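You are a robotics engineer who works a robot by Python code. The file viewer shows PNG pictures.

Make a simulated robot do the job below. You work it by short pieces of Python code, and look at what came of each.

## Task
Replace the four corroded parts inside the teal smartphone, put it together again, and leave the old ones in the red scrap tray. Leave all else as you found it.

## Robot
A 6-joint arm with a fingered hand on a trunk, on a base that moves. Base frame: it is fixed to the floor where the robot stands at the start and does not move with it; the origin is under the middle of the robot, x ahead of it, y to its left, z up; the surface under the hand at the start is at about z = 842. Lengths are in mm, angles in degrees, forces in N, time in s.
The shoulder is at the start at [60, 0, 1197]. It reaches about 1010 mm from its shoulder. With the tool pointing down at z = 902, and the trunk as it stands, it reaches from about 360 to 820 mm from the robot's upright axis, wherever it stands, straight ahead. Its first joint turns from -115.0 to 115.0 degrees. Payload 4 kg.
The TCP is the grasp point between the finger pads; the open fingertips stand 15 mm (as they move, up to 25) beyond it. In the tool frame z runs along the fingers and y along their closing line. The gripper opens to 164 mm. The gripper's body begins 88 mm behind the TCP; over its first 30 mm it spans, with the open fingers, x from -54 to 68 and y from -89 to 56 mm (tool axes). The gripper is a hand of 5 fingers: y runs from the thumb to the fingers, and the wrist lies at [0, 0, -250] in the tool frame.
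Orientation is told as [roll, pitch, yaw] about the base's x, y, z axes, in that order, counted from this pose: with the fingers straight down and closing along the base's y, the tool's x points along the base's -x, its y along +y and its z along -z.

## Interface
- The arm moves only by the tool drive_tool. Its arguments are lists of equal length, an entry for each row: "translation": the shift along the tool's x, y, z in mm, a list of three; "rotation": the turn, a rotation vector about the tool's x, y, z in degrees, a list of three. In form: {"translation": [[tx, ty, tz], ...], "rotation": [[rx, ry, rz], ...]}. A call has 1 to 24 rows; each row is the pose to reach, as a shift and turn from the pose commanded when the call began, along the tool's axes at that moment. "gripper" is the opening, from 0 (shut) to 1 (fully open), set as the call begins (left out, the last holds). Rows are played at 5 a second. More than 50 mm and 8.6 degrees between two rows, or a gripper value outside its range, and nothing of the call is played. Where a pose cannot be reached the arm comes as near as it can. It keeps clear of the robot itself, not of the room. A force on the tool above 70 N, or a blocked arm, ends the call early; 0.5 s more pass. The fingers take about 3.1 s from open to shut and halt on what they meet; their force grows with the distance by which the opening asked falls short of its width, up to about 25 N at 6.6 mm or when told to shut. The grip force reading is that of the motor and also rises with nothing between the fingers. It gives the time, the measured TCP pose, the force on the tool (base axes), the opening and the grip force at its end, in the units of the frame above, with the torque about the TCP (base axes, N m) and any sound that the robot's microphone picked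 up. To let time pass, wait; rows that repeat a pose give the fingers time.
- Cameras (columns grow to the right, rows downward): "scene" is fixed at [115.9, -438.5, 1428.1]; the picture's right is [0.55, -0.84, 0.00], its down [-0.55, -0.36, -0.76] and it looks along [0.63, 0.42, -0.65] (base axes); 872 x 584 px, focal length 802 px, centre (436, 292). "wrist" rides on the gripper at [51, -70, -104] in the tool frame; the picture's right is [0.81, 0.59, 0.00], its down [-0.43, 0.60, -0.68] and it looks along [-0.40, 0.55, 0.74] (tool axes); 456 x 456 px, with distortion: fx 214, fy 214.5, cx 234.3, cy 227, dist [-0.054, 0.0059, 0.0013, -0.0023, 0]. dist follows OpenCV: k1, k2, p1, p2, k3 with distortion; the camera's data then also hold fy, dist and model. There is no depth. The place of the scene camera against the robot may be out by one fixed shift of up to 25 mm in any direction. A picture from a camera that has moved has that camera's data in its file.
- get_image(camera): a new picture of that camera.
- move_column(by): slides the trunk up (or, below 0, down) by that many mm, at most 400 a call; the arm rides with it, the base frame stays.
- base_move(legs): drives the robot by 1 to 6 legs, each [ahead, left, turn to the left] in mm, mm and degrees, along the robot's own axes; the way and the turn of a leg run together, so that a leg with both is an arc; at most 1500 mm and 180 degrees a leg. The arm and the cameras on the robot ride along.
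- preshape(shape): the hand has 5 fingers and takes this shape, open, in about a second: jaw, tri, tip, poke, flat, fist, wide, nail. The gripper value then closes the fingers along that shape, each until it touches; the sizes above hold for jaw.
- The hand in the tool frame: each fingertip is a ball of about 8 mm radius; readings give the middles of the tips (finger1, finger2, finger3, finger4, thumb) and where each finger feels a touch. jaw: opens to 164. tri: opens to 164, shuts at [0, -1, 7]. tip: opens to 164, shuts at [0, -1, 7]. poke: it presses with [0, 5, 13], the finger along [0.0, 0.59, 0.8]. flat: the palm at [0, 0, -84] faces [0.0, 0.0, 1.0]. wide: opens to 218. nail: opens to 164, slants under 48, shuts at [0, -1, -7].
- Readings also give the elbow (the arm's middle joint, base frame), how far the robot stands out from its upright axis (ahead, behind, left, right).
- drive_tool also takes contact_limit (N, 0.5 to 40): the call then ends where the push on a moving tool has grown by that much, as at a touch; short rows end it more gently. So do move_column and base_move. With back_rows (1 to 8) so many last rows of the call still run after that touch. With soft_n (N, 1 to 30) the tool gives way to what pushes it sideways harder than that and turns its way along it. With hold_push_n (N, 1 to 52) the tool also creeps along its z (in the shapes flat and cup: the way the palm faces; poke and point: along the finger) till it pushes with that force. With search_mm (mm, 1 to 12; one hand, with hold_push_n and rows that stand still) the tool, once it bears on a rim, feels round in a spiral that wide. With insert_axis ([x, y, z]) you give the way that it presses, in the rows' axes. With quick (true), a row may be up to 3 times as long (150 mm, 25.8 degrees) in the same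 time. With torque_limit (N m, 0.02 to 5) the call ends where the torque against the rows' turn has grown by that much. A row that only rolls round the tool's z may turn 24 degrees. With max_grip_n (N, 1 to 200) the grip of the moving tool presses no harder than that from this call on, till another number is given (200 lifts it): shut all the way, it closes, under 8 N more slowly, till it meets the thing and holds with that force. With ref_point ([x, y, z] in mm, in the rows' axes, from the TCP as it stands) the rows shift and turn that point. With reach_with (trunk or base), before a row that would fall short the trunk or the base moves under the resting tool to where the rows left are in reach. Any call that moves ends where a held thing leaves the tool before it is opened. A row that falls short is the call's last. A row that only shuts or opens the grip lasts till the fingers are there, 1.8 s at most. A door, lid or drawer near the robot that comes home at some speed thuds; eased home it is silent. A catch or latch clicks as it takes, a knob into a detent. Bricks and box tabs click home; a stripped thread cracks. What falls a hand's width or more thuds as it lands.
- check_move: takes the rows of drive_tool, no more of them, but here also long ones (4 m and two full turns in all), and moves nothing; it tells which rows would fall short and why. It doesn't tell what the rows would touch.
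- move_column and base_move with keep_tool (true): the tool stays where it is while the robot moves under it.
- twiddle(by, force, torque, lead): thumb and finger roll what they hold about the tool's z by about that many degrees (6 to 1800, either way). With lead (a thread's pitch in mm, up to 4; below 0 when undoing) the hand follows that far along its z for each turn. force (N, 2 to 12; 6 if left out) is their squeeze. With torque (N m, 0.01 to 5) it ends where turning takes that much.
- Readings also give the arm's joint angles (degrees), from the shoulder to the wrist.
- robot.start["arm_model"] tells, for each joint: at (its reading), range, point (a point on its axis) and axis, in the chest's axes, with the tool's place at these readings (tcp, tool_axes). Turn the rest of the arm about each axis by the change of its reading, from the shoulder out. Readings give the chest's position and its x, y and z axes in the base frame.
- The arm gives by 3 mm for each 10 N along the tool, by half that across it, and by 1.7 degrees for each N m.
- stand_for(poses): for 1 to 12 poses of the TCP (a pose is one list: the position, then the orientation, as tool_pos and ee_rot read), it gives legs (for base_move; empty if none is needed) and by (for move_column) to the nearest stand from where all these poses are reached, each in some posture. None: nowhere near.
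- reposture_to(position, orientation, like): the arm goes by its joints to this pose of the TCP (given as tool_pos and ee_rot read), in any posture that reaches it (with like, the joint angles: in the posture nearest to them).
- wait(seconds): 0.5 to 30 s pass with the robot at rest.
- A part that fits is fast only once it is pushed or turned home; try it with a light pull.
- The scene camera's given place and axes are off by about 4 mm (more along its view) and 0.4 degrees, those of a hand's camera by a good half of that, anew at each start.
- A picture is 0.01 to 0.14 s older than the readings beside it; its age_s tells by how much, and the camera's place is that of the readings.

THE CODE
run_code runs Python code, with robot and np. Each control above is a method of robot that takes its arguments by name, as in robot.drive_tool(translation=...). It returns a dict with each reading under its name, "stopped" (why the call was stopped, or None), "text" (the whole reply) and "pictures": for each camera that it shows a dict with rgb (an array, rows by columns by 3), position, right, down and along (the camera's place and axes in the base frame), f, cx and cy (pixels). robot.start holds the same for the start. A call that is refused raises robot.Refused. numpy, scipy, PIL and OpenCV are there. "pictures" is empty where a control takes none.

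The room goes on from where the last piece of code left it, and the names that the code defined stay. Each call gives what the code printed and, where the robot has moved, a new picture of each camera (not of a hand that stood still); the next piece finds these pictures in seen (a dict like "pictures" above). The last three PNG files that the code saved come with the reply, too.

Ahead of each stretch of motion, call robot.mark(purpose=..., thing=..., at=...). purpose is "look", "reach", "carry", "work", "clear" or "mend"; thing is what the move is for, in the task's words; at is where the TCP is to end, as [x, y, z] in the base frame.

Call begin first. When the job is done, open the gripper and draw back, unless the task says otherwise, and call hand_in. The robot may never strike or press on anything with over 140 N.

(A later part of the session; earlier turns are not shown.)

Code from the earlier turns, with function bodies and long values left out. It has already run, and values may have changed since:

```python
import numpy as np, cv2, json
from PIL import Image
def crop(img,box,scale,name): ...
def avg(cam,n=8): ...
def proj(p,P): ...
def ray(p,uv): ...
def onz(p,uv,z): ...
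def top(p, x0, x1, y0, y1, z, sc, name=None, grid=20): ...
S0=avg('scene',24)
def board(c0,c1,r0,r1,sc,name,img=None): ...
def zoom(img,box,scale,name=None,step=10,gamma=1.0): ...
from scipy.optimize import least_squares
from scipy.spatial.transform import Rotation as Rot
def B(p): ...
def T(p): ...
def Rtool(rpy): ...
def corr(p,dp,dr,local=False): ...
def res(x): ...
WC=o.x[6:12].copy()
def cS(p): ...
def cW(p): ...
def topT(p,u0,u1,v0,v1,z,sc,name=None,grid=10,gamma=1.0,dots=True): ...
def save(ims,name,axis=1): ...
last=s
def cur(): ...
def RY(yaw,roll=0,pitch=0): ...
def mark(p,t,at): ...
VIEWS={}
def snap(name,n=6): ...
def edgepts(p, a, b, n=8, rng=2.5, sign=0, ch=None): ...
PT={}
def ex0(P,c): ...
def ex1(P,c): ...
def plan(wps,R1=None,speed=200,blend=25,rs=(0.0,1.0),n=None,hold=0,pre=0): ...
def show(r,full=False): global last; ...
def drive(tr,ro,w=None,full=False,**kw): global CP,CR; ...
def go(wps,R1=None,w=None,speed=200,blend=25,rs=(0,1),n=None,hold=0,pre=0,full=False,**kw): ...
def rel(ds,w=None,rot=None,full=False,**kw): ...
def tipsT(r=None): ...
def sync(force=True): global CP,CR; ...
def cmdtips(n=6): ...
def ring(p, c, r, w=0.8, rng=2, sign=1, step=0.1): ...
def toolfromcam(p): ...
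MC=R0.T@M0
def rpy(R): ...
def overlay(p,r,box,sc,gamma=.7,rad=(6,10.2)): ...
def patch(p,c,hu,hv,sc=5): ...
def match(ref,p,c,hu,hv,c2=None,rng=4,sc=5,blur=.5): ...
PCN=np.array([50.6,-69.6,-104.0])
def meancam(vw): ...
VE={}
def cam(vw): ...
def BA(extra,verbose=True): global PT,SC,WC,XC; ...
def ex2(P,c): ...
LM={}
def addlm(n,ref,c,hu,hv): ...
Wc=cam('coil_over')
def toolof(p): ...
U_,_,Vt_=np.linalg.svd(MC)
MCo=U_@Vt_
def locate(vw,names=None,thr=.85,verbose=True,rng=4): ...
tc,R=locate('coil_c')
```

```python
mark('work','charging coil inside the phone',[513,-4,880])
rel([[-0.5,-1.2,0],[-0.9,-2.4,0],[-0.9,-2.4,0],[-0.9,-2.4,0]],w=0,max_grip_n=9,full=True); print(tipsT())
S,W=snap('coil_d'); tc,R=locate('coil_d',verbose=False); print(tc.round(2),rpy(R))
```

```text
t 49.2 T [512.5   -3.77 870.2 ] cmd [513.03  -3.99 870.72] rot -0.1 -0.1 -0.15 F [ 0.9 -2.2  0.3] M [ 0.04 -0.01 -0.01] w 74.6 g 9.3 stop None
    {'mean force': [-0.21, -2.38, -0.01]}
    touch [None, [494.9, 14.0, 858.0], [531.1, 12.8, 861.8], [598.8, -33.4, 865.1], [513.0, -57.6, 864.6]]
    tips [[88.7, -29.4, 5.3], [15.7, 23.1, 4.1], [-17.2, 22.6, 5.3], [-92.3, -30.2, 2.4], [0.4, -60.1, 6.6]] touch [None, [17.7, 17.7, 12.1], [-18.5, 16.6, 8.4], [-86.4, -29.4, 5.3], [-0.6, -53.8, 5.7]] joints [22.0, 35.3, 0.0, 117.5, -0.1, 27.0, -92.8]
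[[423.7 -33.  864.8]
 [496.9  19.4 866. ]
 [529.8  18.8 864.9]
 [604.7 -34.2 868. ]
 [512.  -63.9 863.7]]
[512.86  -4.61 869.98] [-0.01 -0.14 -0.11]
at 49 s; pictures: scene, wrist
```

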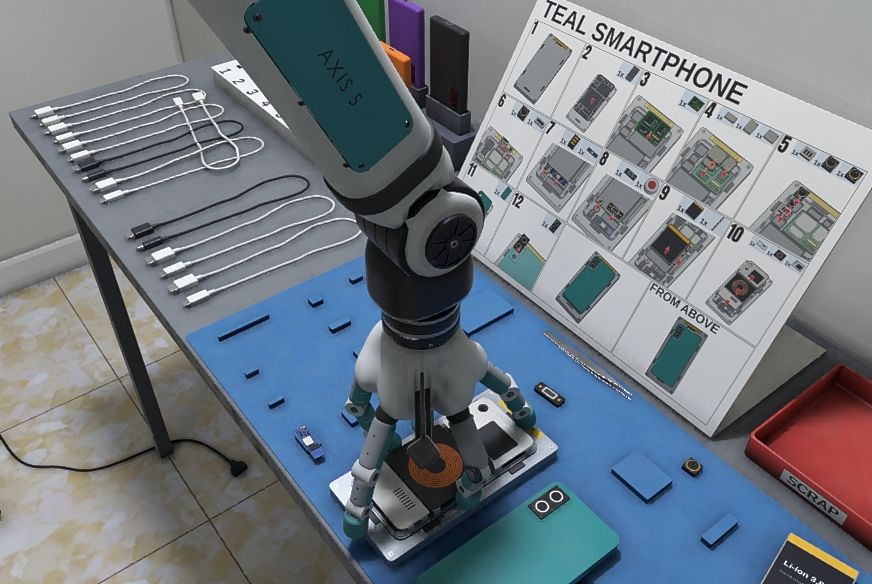

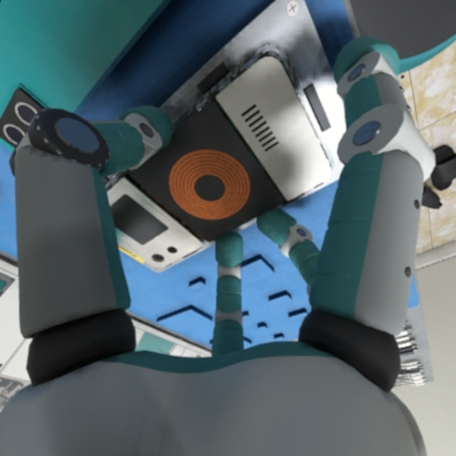

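```python
rel([[0,-0.3,z] for z in (0.7,1.4,2.2,3,4,5)],contact_limit=14,full=True); print(tipsT())
S,W=snap('coil_e'); tc,R=locate('coil_e',names=[n for n in LM if n!='coil'])
save([topT(cam('coil_d'),440,605,-70,25,863.2,7),topT(cam('coil_e'),440,605,-70,25,863.2,7)],'a.png')
```

```text
t 50.9 T [512.2   -5.04 875.  ] cmd [513.03  -4.29 875.72] rot -0.3 -0.1 -0.15 F [-0.6 -3.7  2.5] M [-0.11  0.02  0.01] w 72.6 g 4.8 stop None
    touch [None, None, None, None, [511.8, -59.9, 863.8]]
    tips [[93.9, -31.4, 2.3], [15.4, 20.6, 5.5], [-16.3, 22.0, 4.6], [-95.2, -31.2, 2.6], [-0.8, -58.0, 6.2]] touch [None, None, None, None, [0.3, -54.8, 11.5]] joints [21.8, 34.5, 0.0, 117.7, -0.6, 27.6, -92.2]
[[418.2 -36.2 872.7]
 [496.9  15.6 869.4]
 [528.6  16.9 870.3]
 [607.3 -36.5 872.7]
 [512.9 -63.1 869.1]]
coil_e tool [512.37  -5.   875.59] [-0.21 -0.08 -0.18] corr [ 0.3   0.18  0.48 -0.14 -0.02  0.01] [('h1', 1.0, [0.1, 0.0]), ('h2', 0.99, [0.2, -0.0]), ('padNL', 1.0, [0.0, -0.1]), ('clampN', 0.97, [-0.0, -0.1]), ('padA', 0.99, [-0.1, 0.3]), ('padD', 1.0, [-0.0, 0.4]), ('padNR', 0.99, [0.0, 0.1]), ('padE', 0.96, [-0.3, -0.3])]
at 51 s; pictures: scene, wrist, a.png
```

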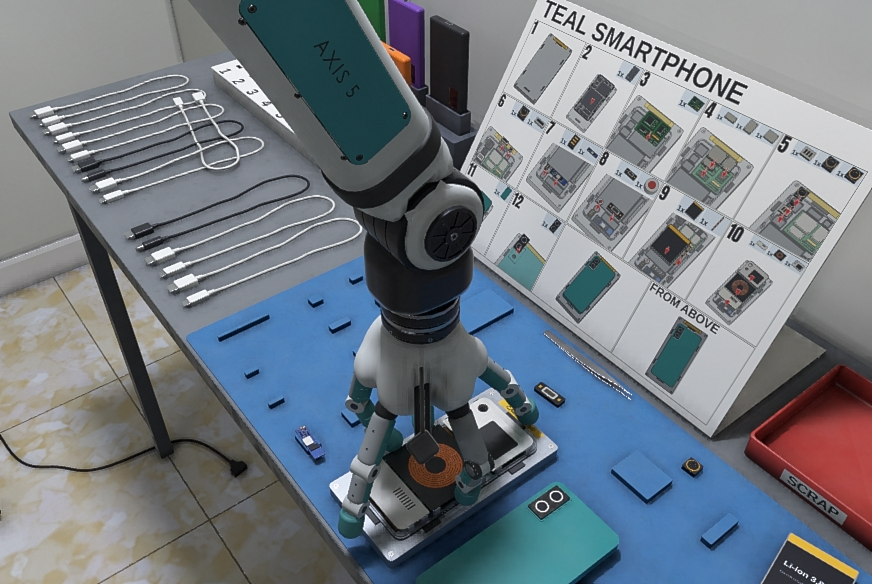

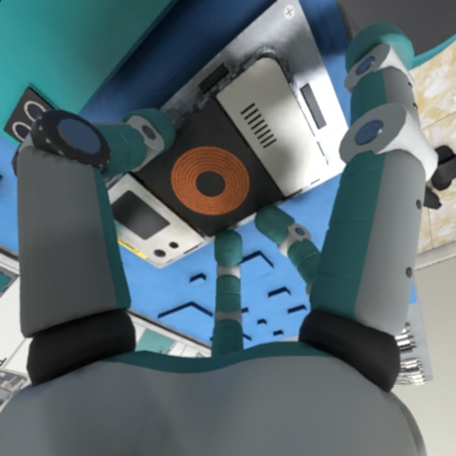

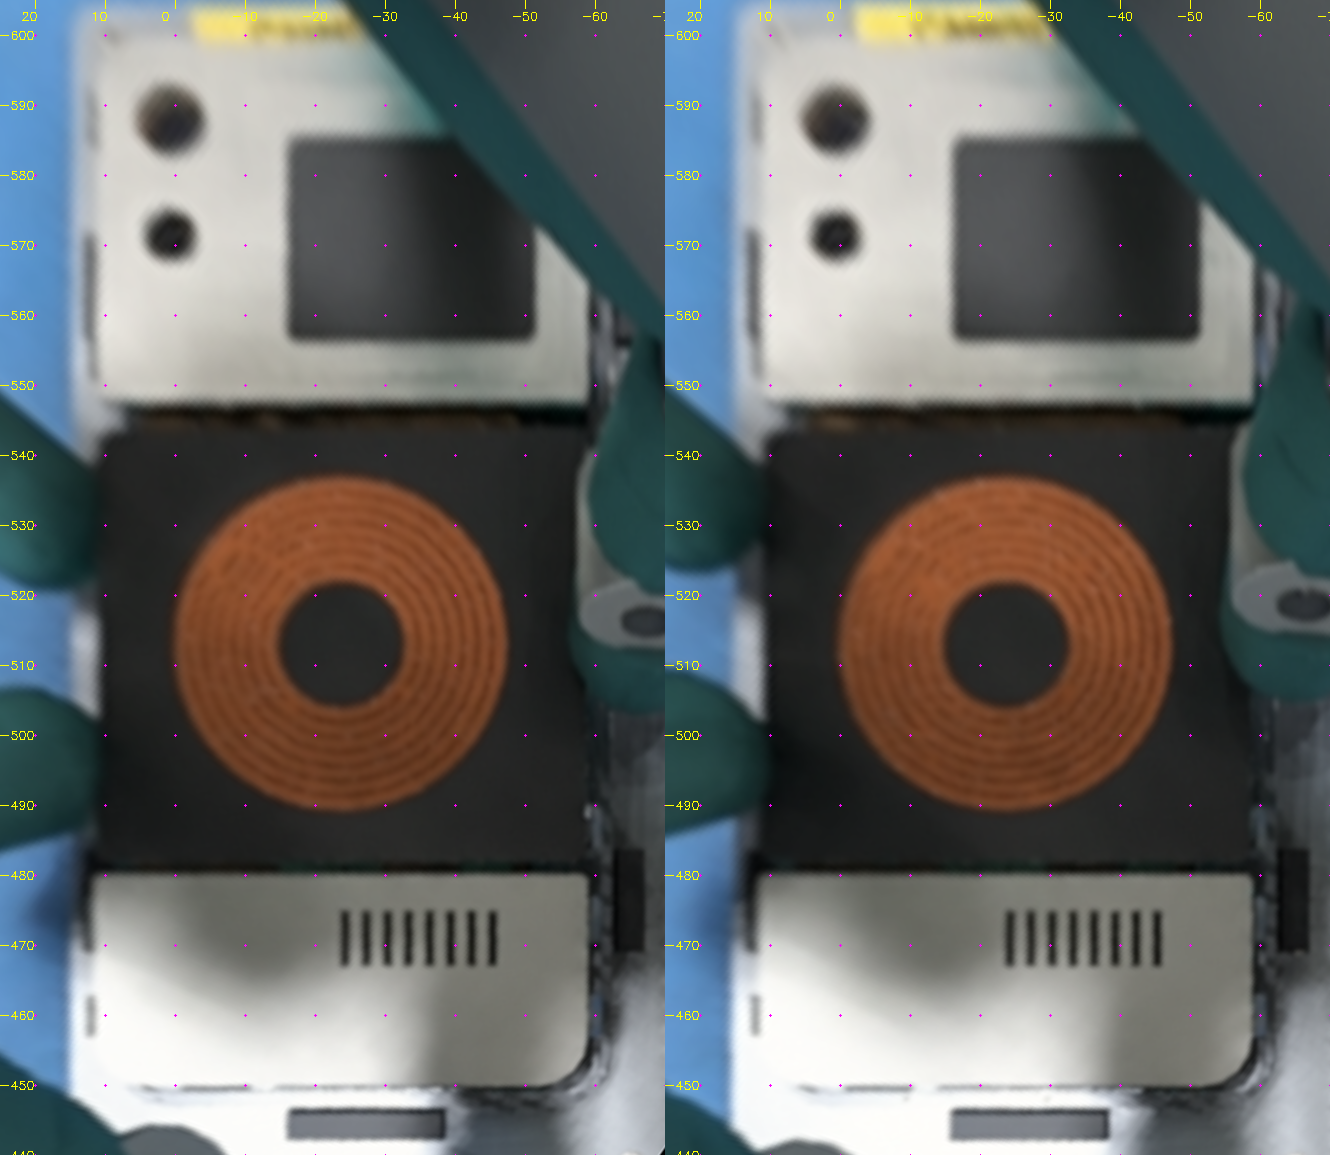

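```python
mark('mend','charging coil inside the phone',[513,-3,876])
rel([[0.2,0.7,0.3]]+[[0.4,1.3,0.4]]*6,rot=[[-0.3,0,0]]+[[-0.6,0,0]]*6,w=0,max_grip_n=7,full=True); print(tipsT())
S,W=snap('coil_f'); tc,R=locate('coil_f',names=[n for n in LM if n!='coil'],verbose=False); print(tc.round(2),rpy(R))
q,m=match(LM['coil'][0],cam('coil_f'),LM['coil'][1],13,13); print('coil',(q-LM['coil'][1]).round(2),m)
```

```text
t 52.0 T [513.37  -5.06 875.1 ] cmd [513.27  -4.64 874.5 ] rot -0.8 0.3 -0.35 F [ 0.7 -2.8  2. ] M [-0.16 -0.    0.01] w 69.5 g 5.4 stop stopped in row 3: the held thing left the tool; the commanded pose is now the measured one
    {'stopped in row 3': 'the held thing left the tool; the commanded pose is now the measured one'}
    touch [None, None, [528.3, 11.1, 863.9], None, [512.7, -58.4, 863.9]]
    tips [[98.8, -31.6, 0.0], [13.9, 21.7, 4.6], [-15.2, 22.3, 5.1], [-98.1, -31.9, 0.0], [0.7, -56.9, 6.6]] touch [None, None, [-14.9, 16.4, 10.9], None, [0.3, -53.2, 11.9]] joints [21.5, 34.5, 0.0, 117.6, -1.8, 28.0, -90.7]
[[414.4 -36.1 876.1]
 [499.6  16.7 870.3]
 [528.7  17.1 869.6]
 [611.3 -37.6 875. ]
 [512.3 -62.  869.3]]
[512.51  -4.93 876.52] [-0.77  0.12 -0.25]
coil [-0.17  0.01  0.  ] 0.9428869485855103
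at 52 s; pictures: scene, wrist
```

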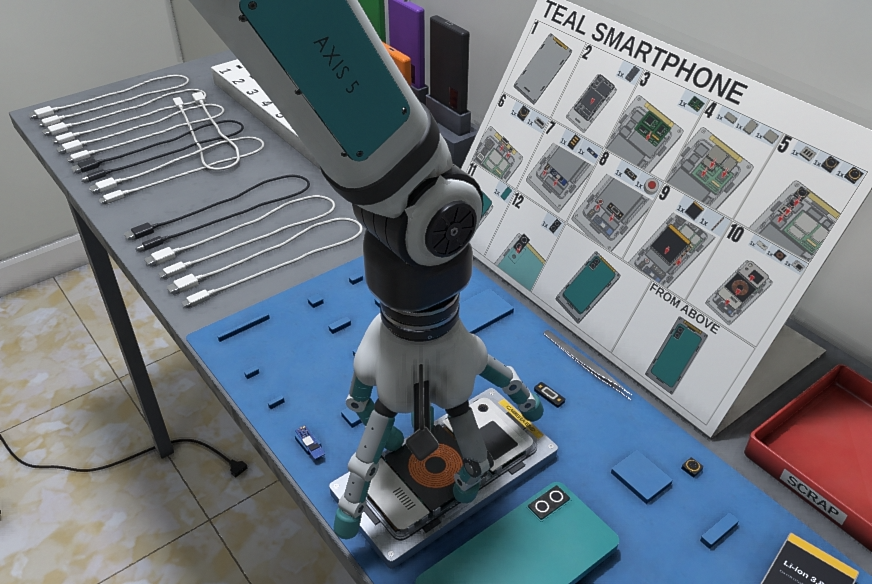

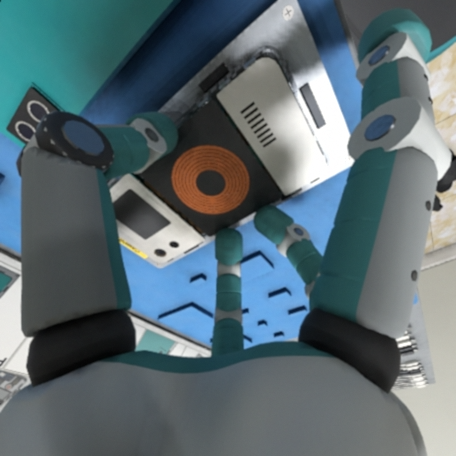

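```python
def cdisp(vw,n='coil'):
    q,m=match(LM[n][0],cam(vw),LM[n][1],LM[n][2],LM[n][3],rng=6); return (q-LM[n][1]).round(2),round(m,2)
def offs():
    return [None if t is None else (np.array(t)-f).round(1).tolist() for t,f in zip(last.get('touch') or [None]*5,last['fingertips'])]
CP=np.array([513.,-4.9,876.3]); CR=Rtool(last['ee_rot'])
rel([[0,-0.4,0],[0,-0.8,0]]+[[0,-1.0,0]]*4,w=0,max_grip_n=10,full=True); print(offs())
S,W=snap('coil_g'); tc,R=locate('coil_g',names=[n for n in LM if n!='coil'],verbose=False); print(tc.round(2),rpy(R),cdisp('coil_g'))
```

```text
t 53.3 T [512.25  -3.97 877.1 ] cmd [513.   -5.9 876.3] rot -0.8 0.2 -0.25 F [-1.2 -0.4  6.4] M [-0.07  0.03 -0.02] w 61.2 g 9.9 stop None
    {'mean force': [-0.9, 0.17, 5.73]}
    touch [None, [498.5, 11.2, 865.3], [525.9, 11.4, 865.5], None, [508.5, -57.1, 865.8]]
    tips [[89.6, -29.1, 5.1], [13.0, 18.2, 5.2], [-13.0, 19.4, 4.9], [-89.8, -28.3, 4.2], [0.4, -51.3, 6.1]] touch [None, [13.8, 15.3, 11.6], [-13.6, 15.6, 11.3], None, [3.5, -53.0, 12.1]] joints [21.6, 34.4, 0.0, 117.5, -1.5, 28.2, -91.0]
[None, [0.8, -2.9, 6.4], [-0.6, -3.8, 6.4], None, [3.1, -1.7, 6.0]]
[512.45  -4.54 877.35] [-0.65  0.21 -0.27] (array([-0.16,  0.01,  0.  ]), 0.93)
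at 53 s; pictures: scene, wrist
```

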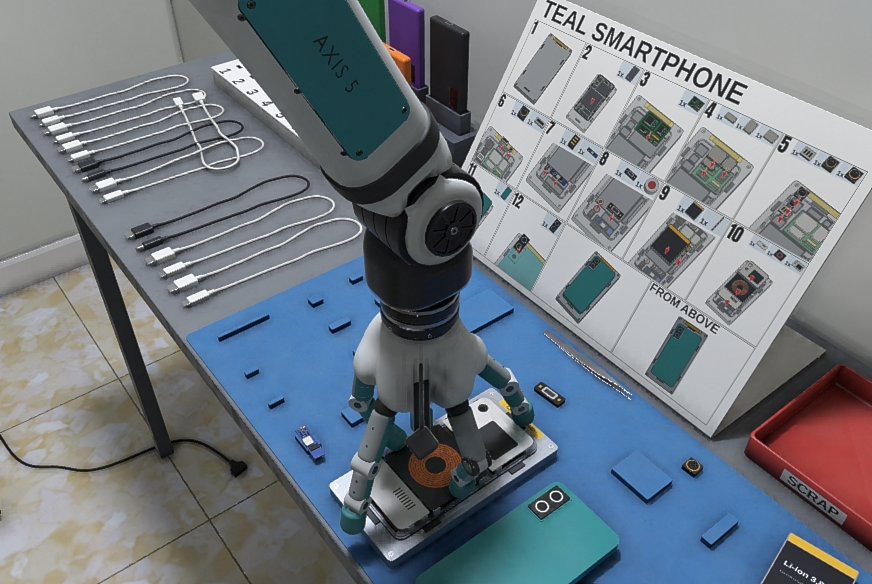

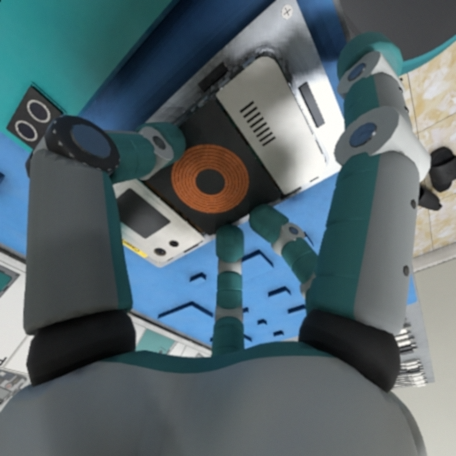

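```python
mark('work','charging coil inside the phone',[513,-5,884])
rel([[0,0.5*min(1,z/2),z] for z in (0.5,1,1.5,2,2.5,3,3.5,4,4.7,5.5,6.5,7.5)],contact_limit=20,full=True); print(offs())
S,W=snap('coil_h'); tc,R=locate('coil_h',names=[n for n in LM if n!='coil'],verbose=False); print(tc.round(2),rpy(R),cdisp('coil_h'))
```

```text
t 56.0 T [513.76  -3.13 883.7 ] cmd [513.   -5.4 883.8] rot -0.7 0.1 -0.25 F [0.8 0.7 0.8] M [-0.04  0.02 -0.03] w 59.1 g 10.0 stop None
    {'heard': 'pop'}
    touch [None, [501.4, 12.1, 870.5], [527.9, 13.0, 870.0], None, [509.4, -56.3, 870.0]]
    tips [[89.6, -29.1, 5.1], [10.4, 18.7, 4.7], [-11.7, 18.4, 5.4], [-89.8, -28.3, 4.2], [0.0, -50.1, 5.9]] touch [None, [12.4, 15.3, 13.0], [-14.1, 16.4, 13.5], None, [4.1, -53.0, 14.4]] joints [21.6, 33.5, 0.0, 117.8, -1.3, 28.7, -91.2]
[None, [2.0, -3.4, 8.3], [-2.4, -2.0, 8.1], None, [4.1, -2.9, 8.5]]
[512.51  -4.35 883.02] [-0.58  0.2  -0.29] (array([2.47, 2.59, 0.  ]), 0.93)
at 56 s; pictures: scene, wrist
```

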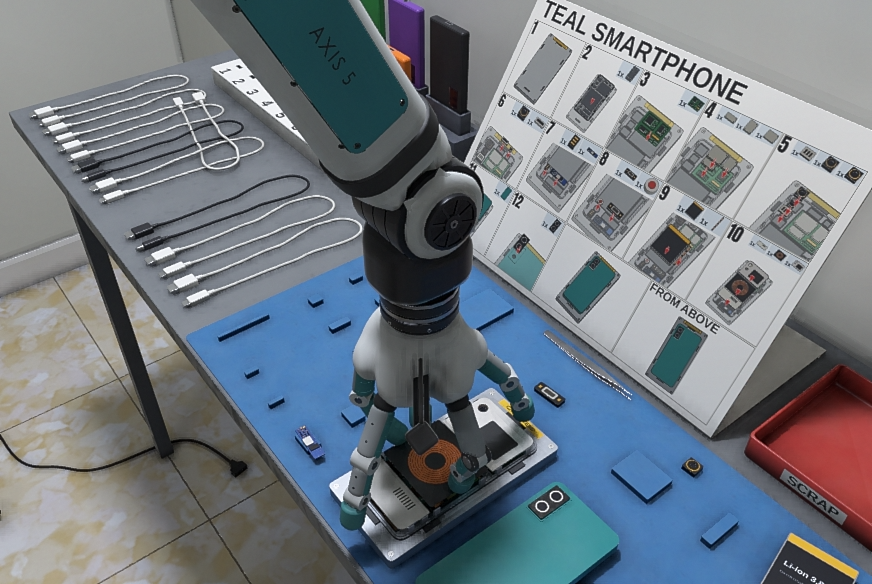

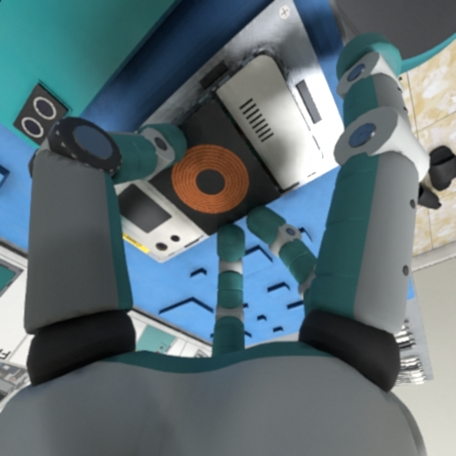

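```python
topT(cS(S0),410,760,20,300,848,3.6,'a.png',grid=20)
topT(cS(VIEWS['cover_down'][0]),410,760,20,300,848,3.6,'b.png',grid=20)
```

```text
at 56 s; pictures: a.png, b.png
```

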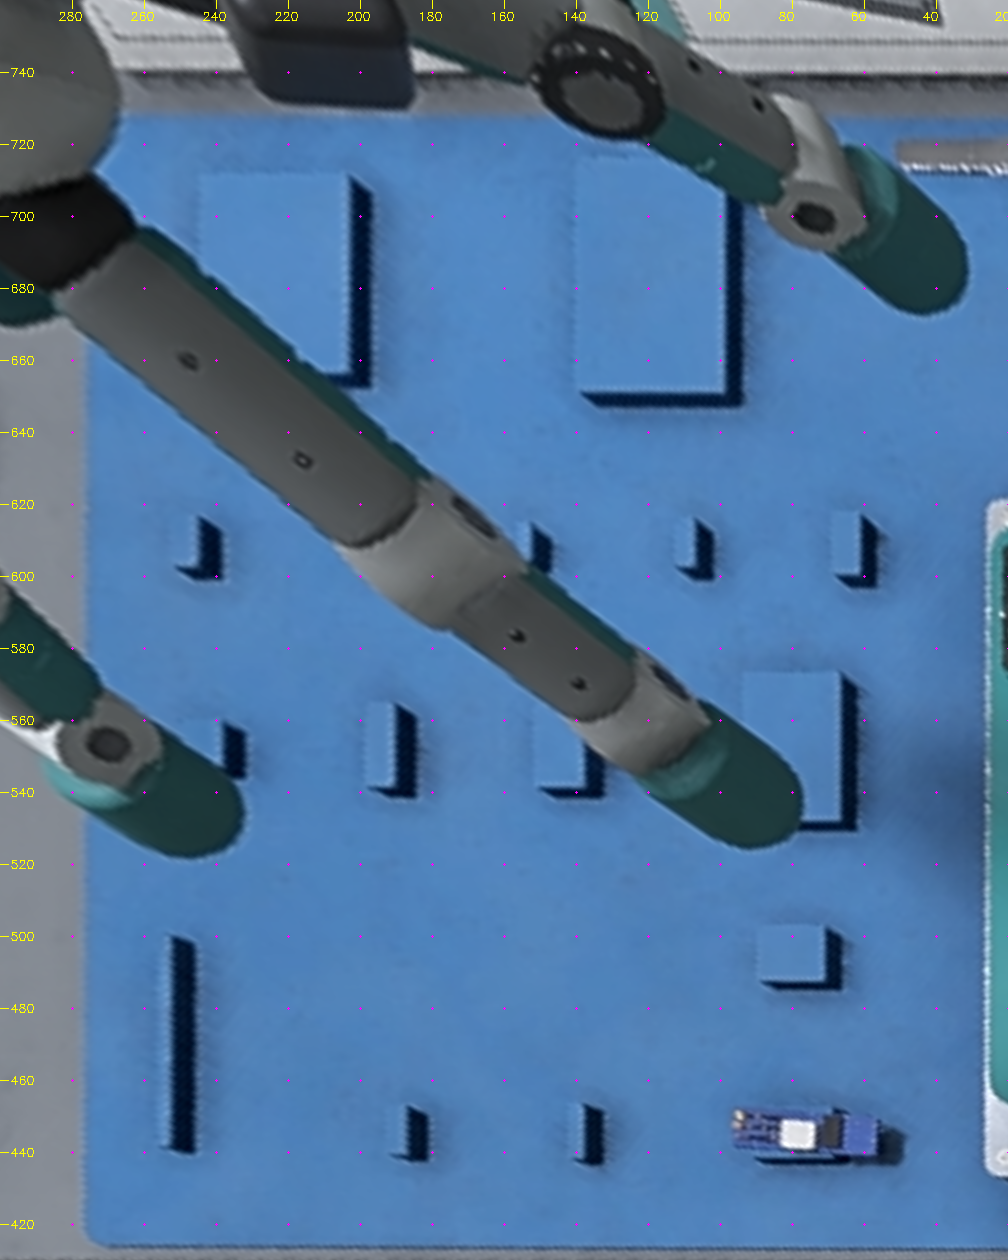

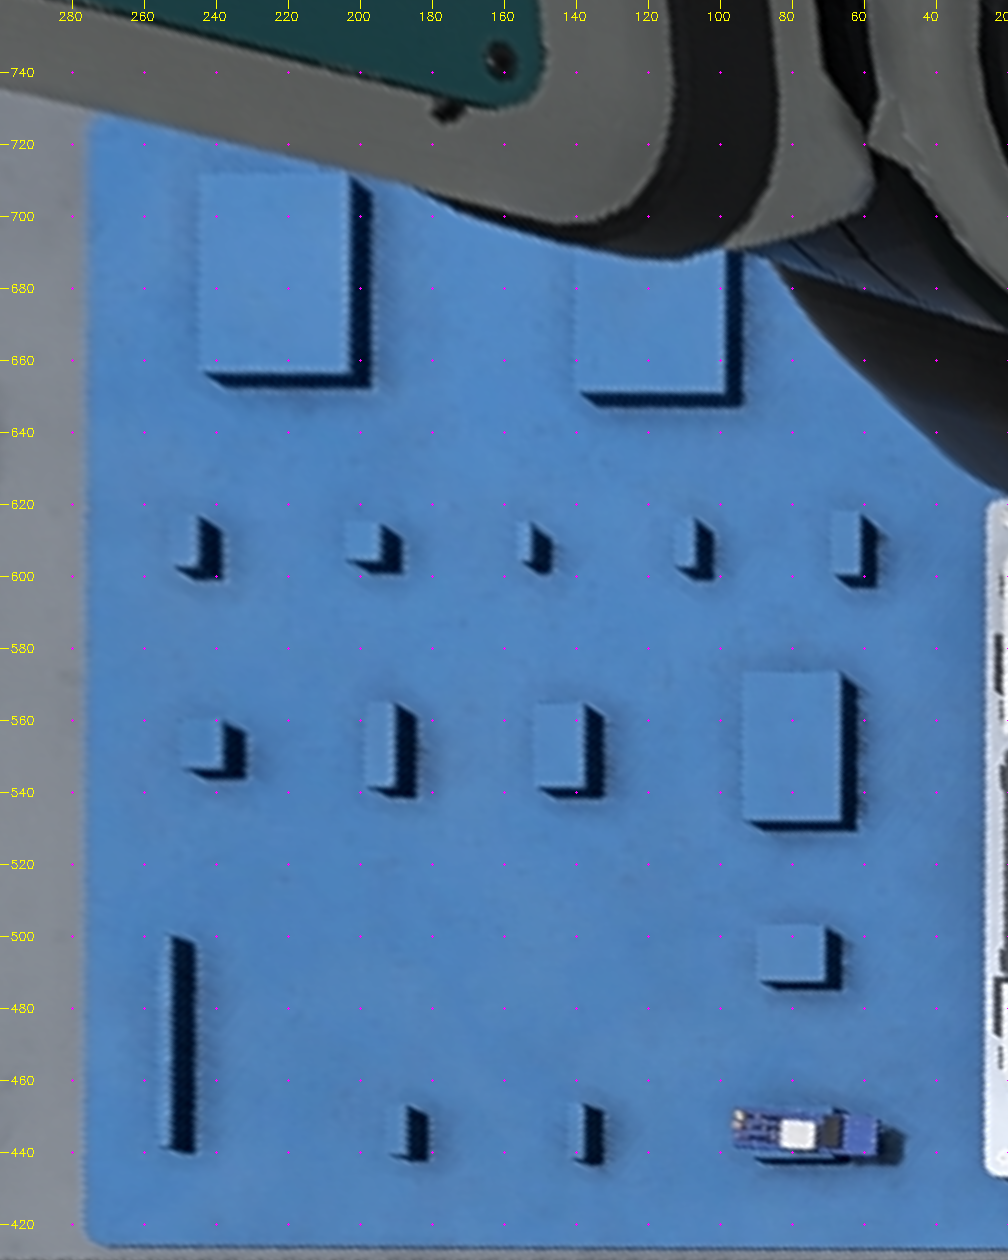

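```python
mark('carry','charging coil',[553,99.5,862])
go([[513,-5,902],[553.3,99.3,902],[553.3,99.3,870]],RY(-0.2,-0.4),speed=120,full=True)
S,W=snap('coil_pad')
go([[553.3,99.3,857]],speed=10,contact_limit=2.5,full=True); print(offs())
```

```text
t 57.1 T [518.79  10.55 901.  ] cmd [518.93  10.58 901.03] rot -0.7 0.1 -0.25 F [-0.9 -0.2 -0.1] M [0.04 0.04 0.  ] w 40.1 g 0.1 stop stopped in row 4: the held thing left the tool; the commanded pose is now the measured one
    {'stopped in row 4': 'the held thing left the tool; the commanded pose is now the measured one'}
    tips [[110.8, -36.2, -8.8], [10.7, 14.3, 7.1], [-9.3, 13.9, 6.1], [-111.1, -36.1, -9.3], [-0.3, -38.8, 6.5]] touch None joints [19.7, 31.7, 0.0, 117.2, -1.1, 31.2, -89.4]
Traceback (most recent call last):
  File "code43", line 5, in <module>
    go([[553.3,99.3,857]],speed=10,contact_limit=2.5,full=True); print(offs())
    ~~^^^^^^^^^^^^^^^^^^^^^^^^^^^^^^^^^^^^^^^^^^^^^^^^^^^^^^^^^
  File "code12", line 51, in go
    assert len(tr)<=24,len(tr)
           ^^^^^^^^^^^
AssertionError: 75
at 59 s; pictures: scene, wrist
```

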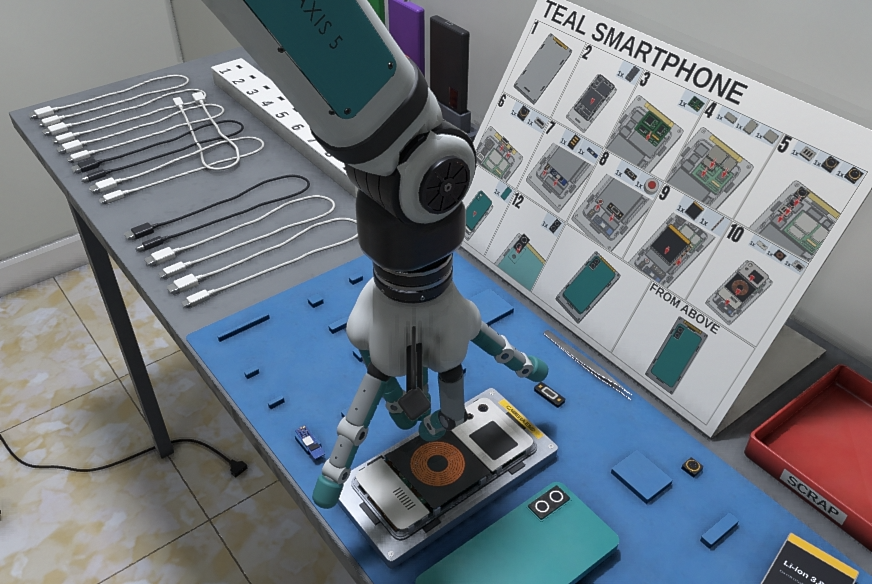

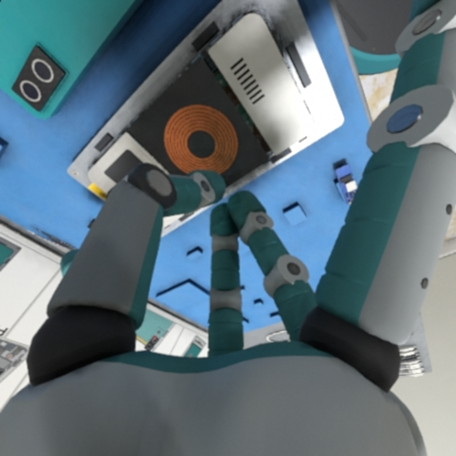

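```python
S,W=snap('coil_drop'); tc,R=locate('coil_drop',names=[n for n in LM if n not in('coil','padNL','padNR')]); print(cdisp('coil_drop'))
save([topT(S,440,605,-75,25,863.2,7,gamma=.7),topT(cam('coil_drop'),440,605,-75,25,863.2,7,gamma=.7)],'a.png')
zoom(S['rgb'],(345,395,545,545),7,'b.png',gamma=.6)
```

```text
coil_drop tool [518.94  11.41 899.37] [-0.58  0.14 -0.25] corr [ 0.78  0.47 -1.47  0.02  0.    0.02] [('grill', 0.87, [0.0, 0.1]), ('padD', 0.99, [0.0, -0.0]), ('padE', 0.97, [-0.0, -0.3])]
(array([2.78, 0.1 , 0.  ]), 0.91)
at 59 s; pictures: a.png, b.png
```

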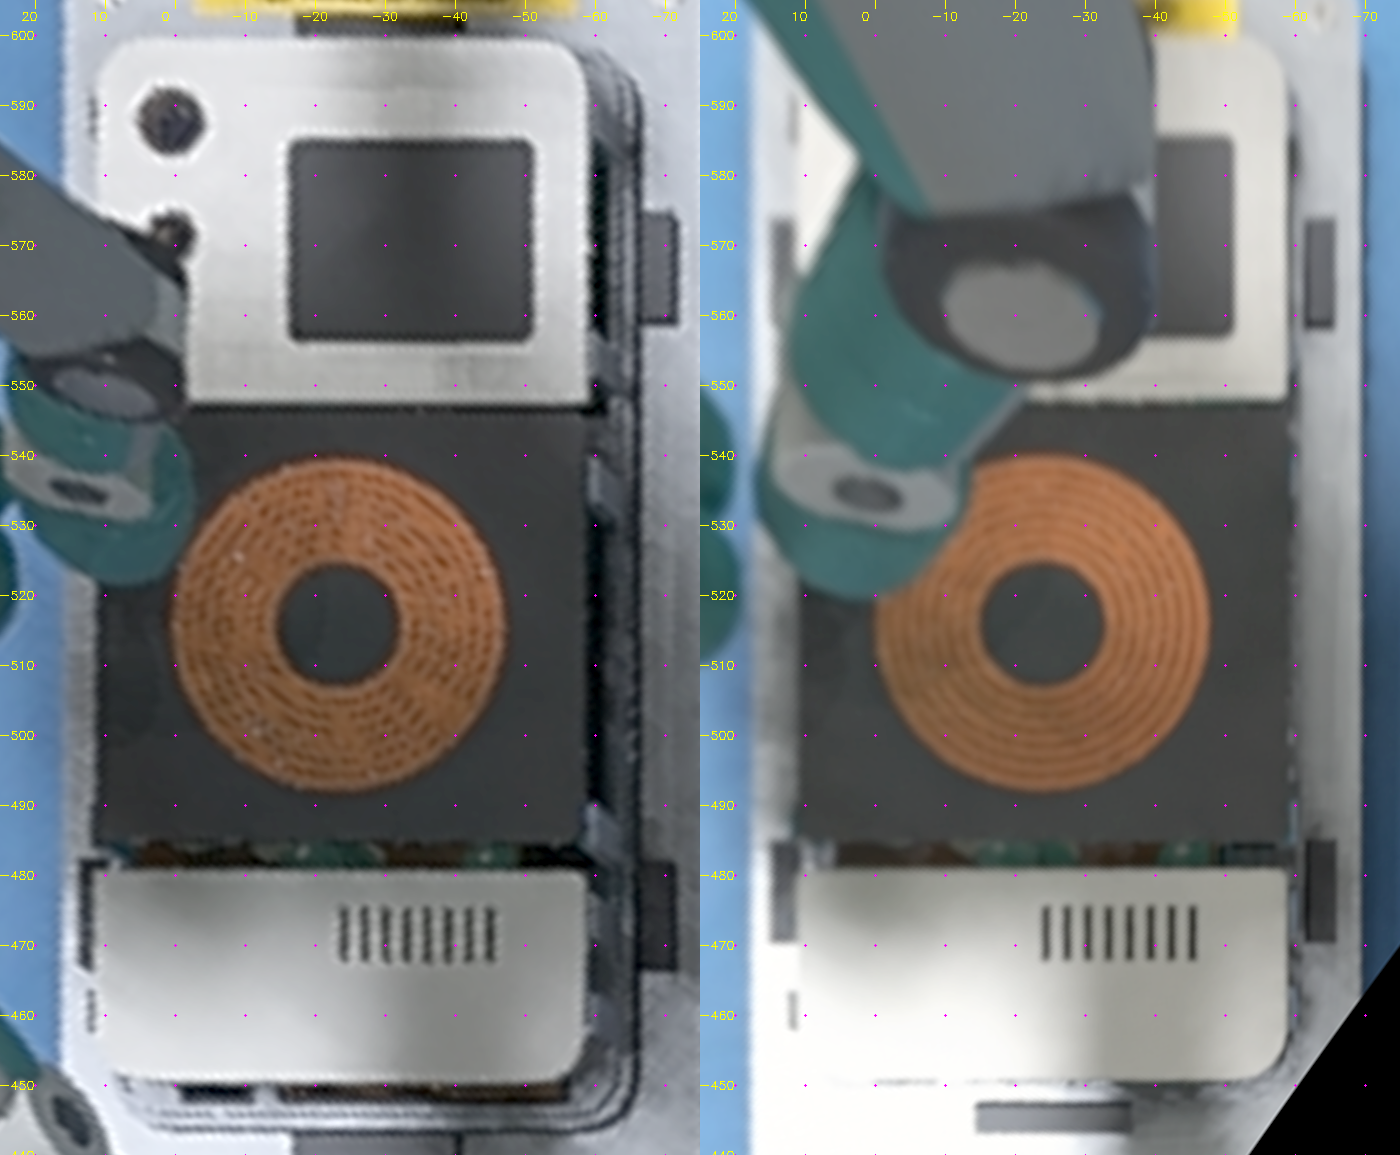

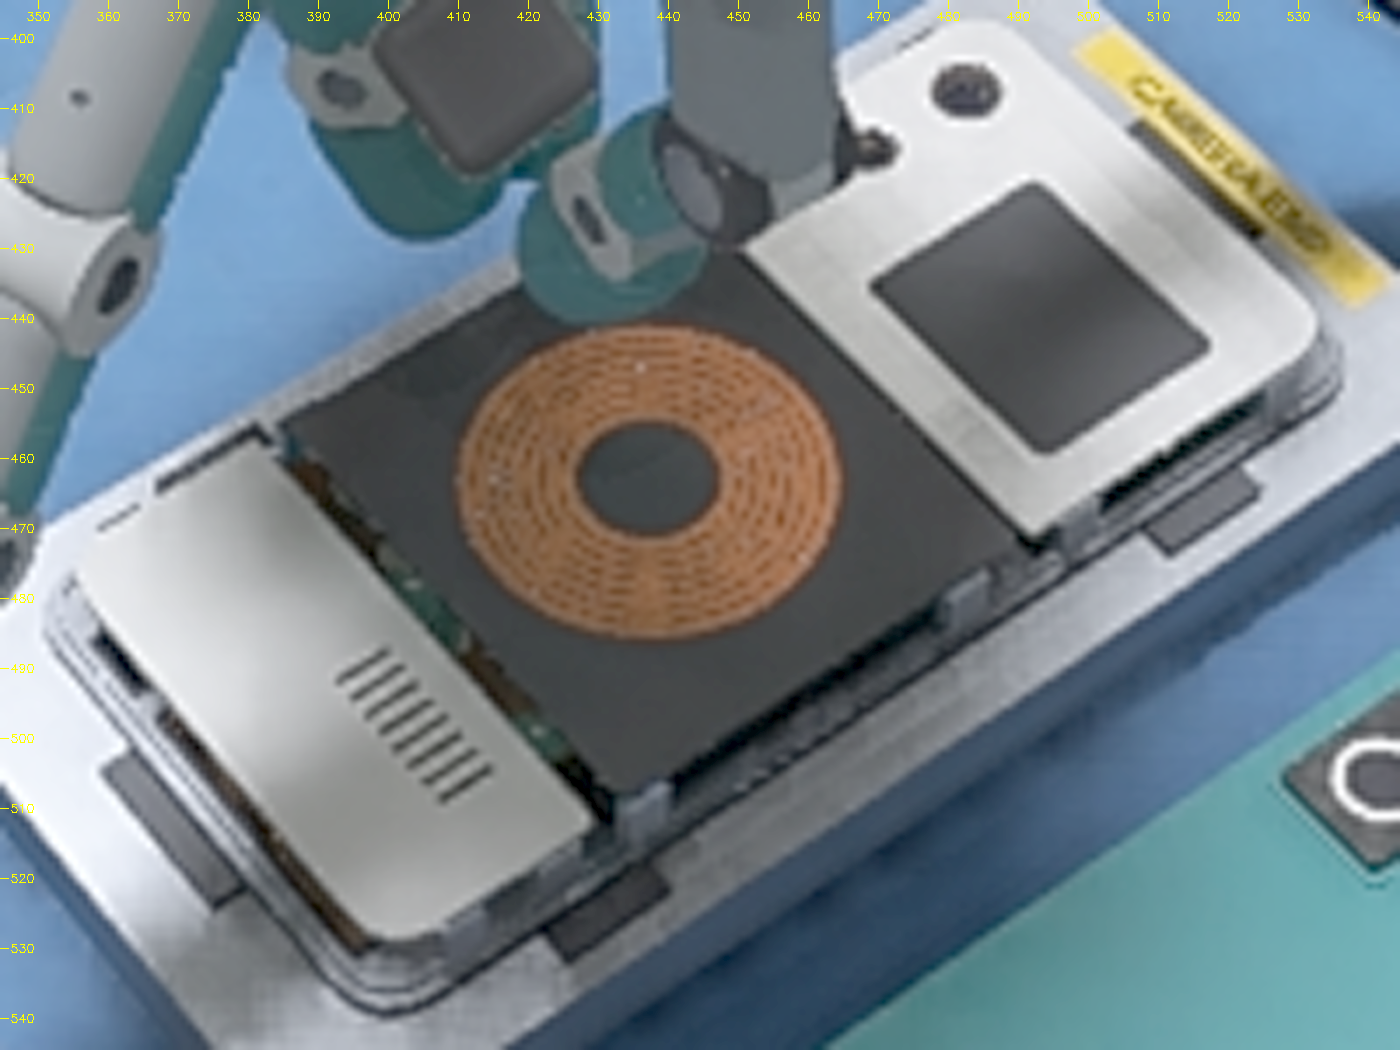

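```python
sync(False); CP=np.array([518.9,11.0,900.2])
mark('mend','charging coil',[513.8,1,870.5])
go([[514.3,1.0,884]],RY(-0.1,1.2),w=122,n=11,max_grip_n=200,full=True)
go([[514.3,1.0,870.8]],speed=15,contact_limit=2.5,full=True)
LMP=[n for n in LM if n!='coil']
S,W=snap('c2a'); tc,R=locate('c2a',names=LMP)
def vt(tc,R): return (tc+T(np.array(last['fingertips'])@R.T)).round(1)
print(vt(tc,R))
```

```text
t 63.1 T [513.78   1.74 883.8 ] cmd [514.3   1.  884. ] rot 1.1 0.3 -0.25 F [ 1.2  0.9 -0.1] M [-0.    0.01 -0.02] w 120.9 g 0.1 stop None
    tips [[113.7, -37.1, -11.1], [40.4, 55.0, 7.2], [-40.3, 55.2, 6.6], [-110.0, -35.7, -9.9], [0.3, -69.0, 7.4]] touch None joints [21.8, 33.5, 0.0, 117.6, 2.2, 29.1, -94.5]
t 64.9 T [512.99   1.89 870.7 ] cmd [514.3   1.  870.8] rot 1.1 0.3 -0.25 F [-0.6 -0.8  0.7] M [ 0.   -0.01 -0.03] w 120.9 g 0.1 stop None
    tips [[113.7, -37.1, -11.1], [40.4, 55.0, 7.2], [-40.3, 55.2, 6.6], [-110.0, -35.7, -9.9], [0.3, -69.0, 7.4]] touch None joints [21.9, 35.3, 0.0, 117.3, 2.3, 27.6, -94.7]
c2a tool [512.36   0.6  870.89] [ 1.16  0.22 -0.16] corr [-0.41 -0.8   0.01 -0.06 -0.05 -0.01] [('h1', 1.0, [0.1, 0.0]), ('h2', 0.99, [0.2, 0.0]), ('padNL', 1.0, [0.1, -0.1]), ('clampN', 0.88, [-0.1, -0.6]), ('padA', 0.99, [-0.3, 0.5]), ('padD', 1.0, [-0.2, 0.4]), ('padNR', 0.99, [0.1, 0.1]), ('padE', 0.97, [-0.4, -0.2])]
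[[398.6 -36.4 881.7]
 [472.1  55.8 865. ]
 [552.8  55.8 865.3]
 [622.3 -35.6 879.7]
 [511.8 -68.2 862.1]]
at 65 s; pictures: scene, wrist
```

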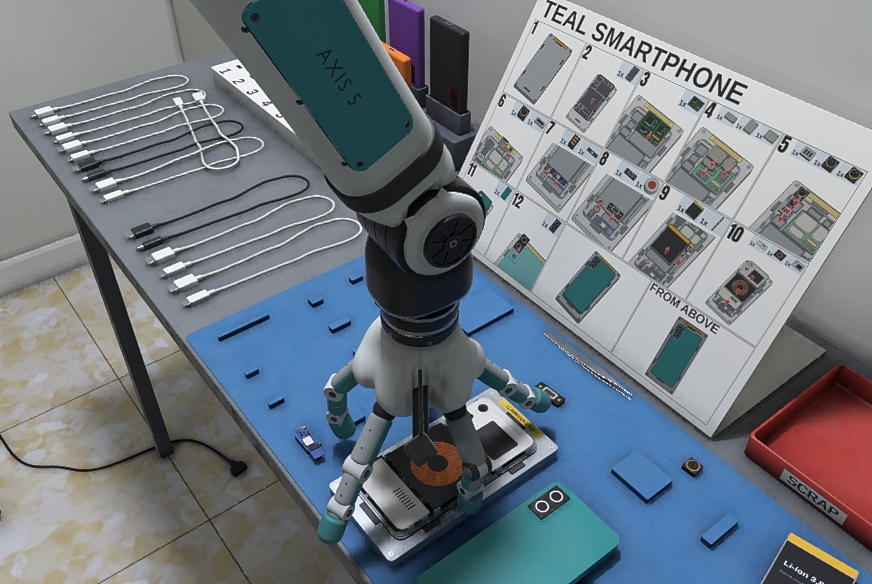

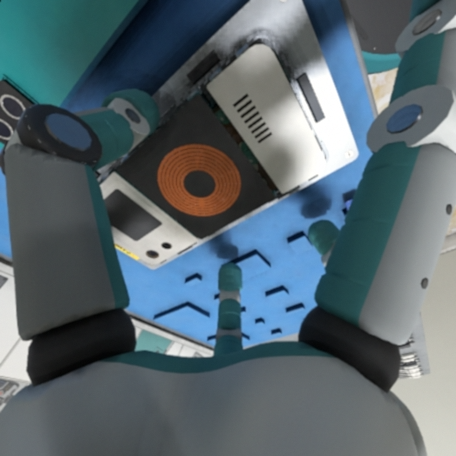

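```python
rel([[1.0,0,0]]*14,w=38,max_grip_n=4,full=True); print(offs(),tipsT())
```

```text
t 69.7 T [515.63   0.37 872.5 ] cmd [515.3   1.  870.8] rot 0.9 0.0 -0.25 F [ 0.5 -3.1  2.6] M [-0.22  0.02 -0.01] w 71.7 g 4.2 stop None
    {'mean force': [-1.06, -1.9, 3.16]}
    touch [None, [501.6, 13.1, 866.6], [529.9, 13.5, 866.2], None, [515.6, -58.4, 861.6]]
    tips [[97.0, -32.9, 0.2], [14.2, 19.6, 6.5], [-14.7, 19.3, 5.9], [-102.0, -32.4, -1.3], [-0.3, -62.4, 6.7]] touch [None, [14.1, 12.6, 6.1], [-14.2, 13.1, 6.5], None, [-0.2, -58.9, 10.0]] joints [21.9, 35.2, 0.0, 117.2, 2.1, 27.5, -94.5]
[None, [-0.1, -7.0, -0.4], [0.5, -6.2, 0.6], None, [0.1, 3.5, 3.3]] [[418.5 -32.1 871.8]
 [501.5  20.1 866.3]
 [530.4  19.7 866.9]
 [617.5 -32.5 873.3]
 [515.7 -61.9 864.8]]
at 70 s; pictures: scene, wrist
```

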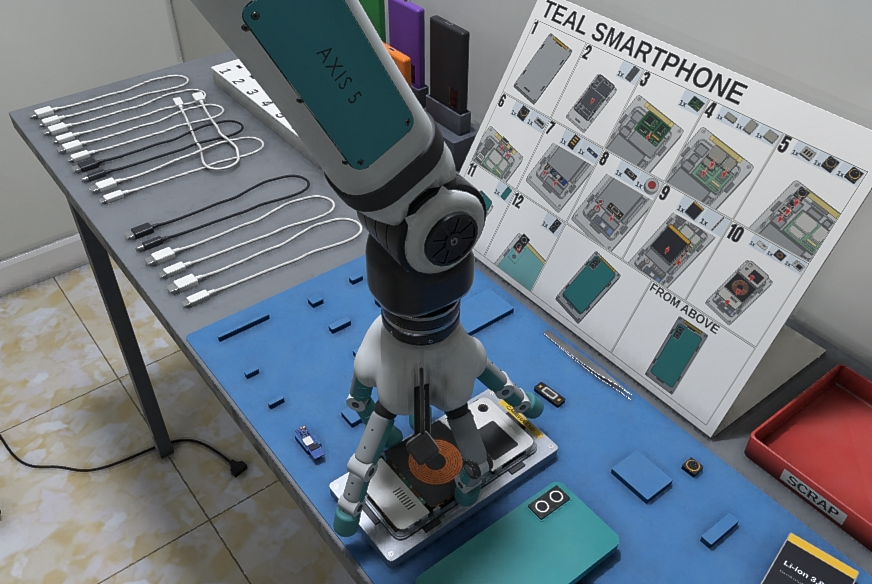

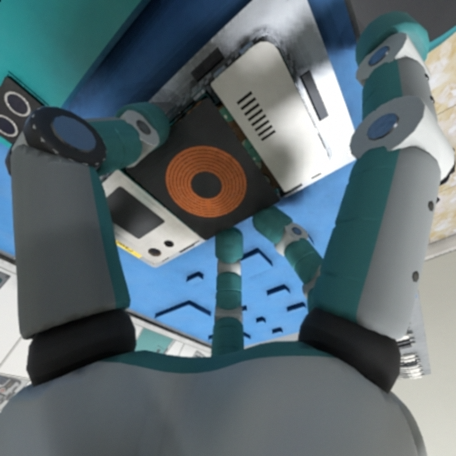

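```python
S,W=snap('c2b'); tc,R=locate('c2b',names=LMP,verbose=False); print(tc.round(2),rpy(R),cdisp('c2b')); print(vt(tc,R))
save([topT(cam('c2a'),440,605,-75,25,863.2,7,gamma=.7),topT(cam('c2b'),440,605,-75,25,863.2,7,gamma=.7)],'a.png')
zoom(S['rgb'],(385,430,515,535),10,'b.png',gamma=.55)
```

```text
[514.36   0.55 871.82] [ 1.02  0.02 -0.23] (array([2.35, 3.28, 0.  ]), 0.94)
[[417.2 -31.9 871.1]
 [500.2  20.3 865.7]
 [529.1  19.9 866.3]
 [616.2 -32.3 872.5]
 [514.4 -61.7 864. ]]
at 70 s; pictures: a.png, b.png
```

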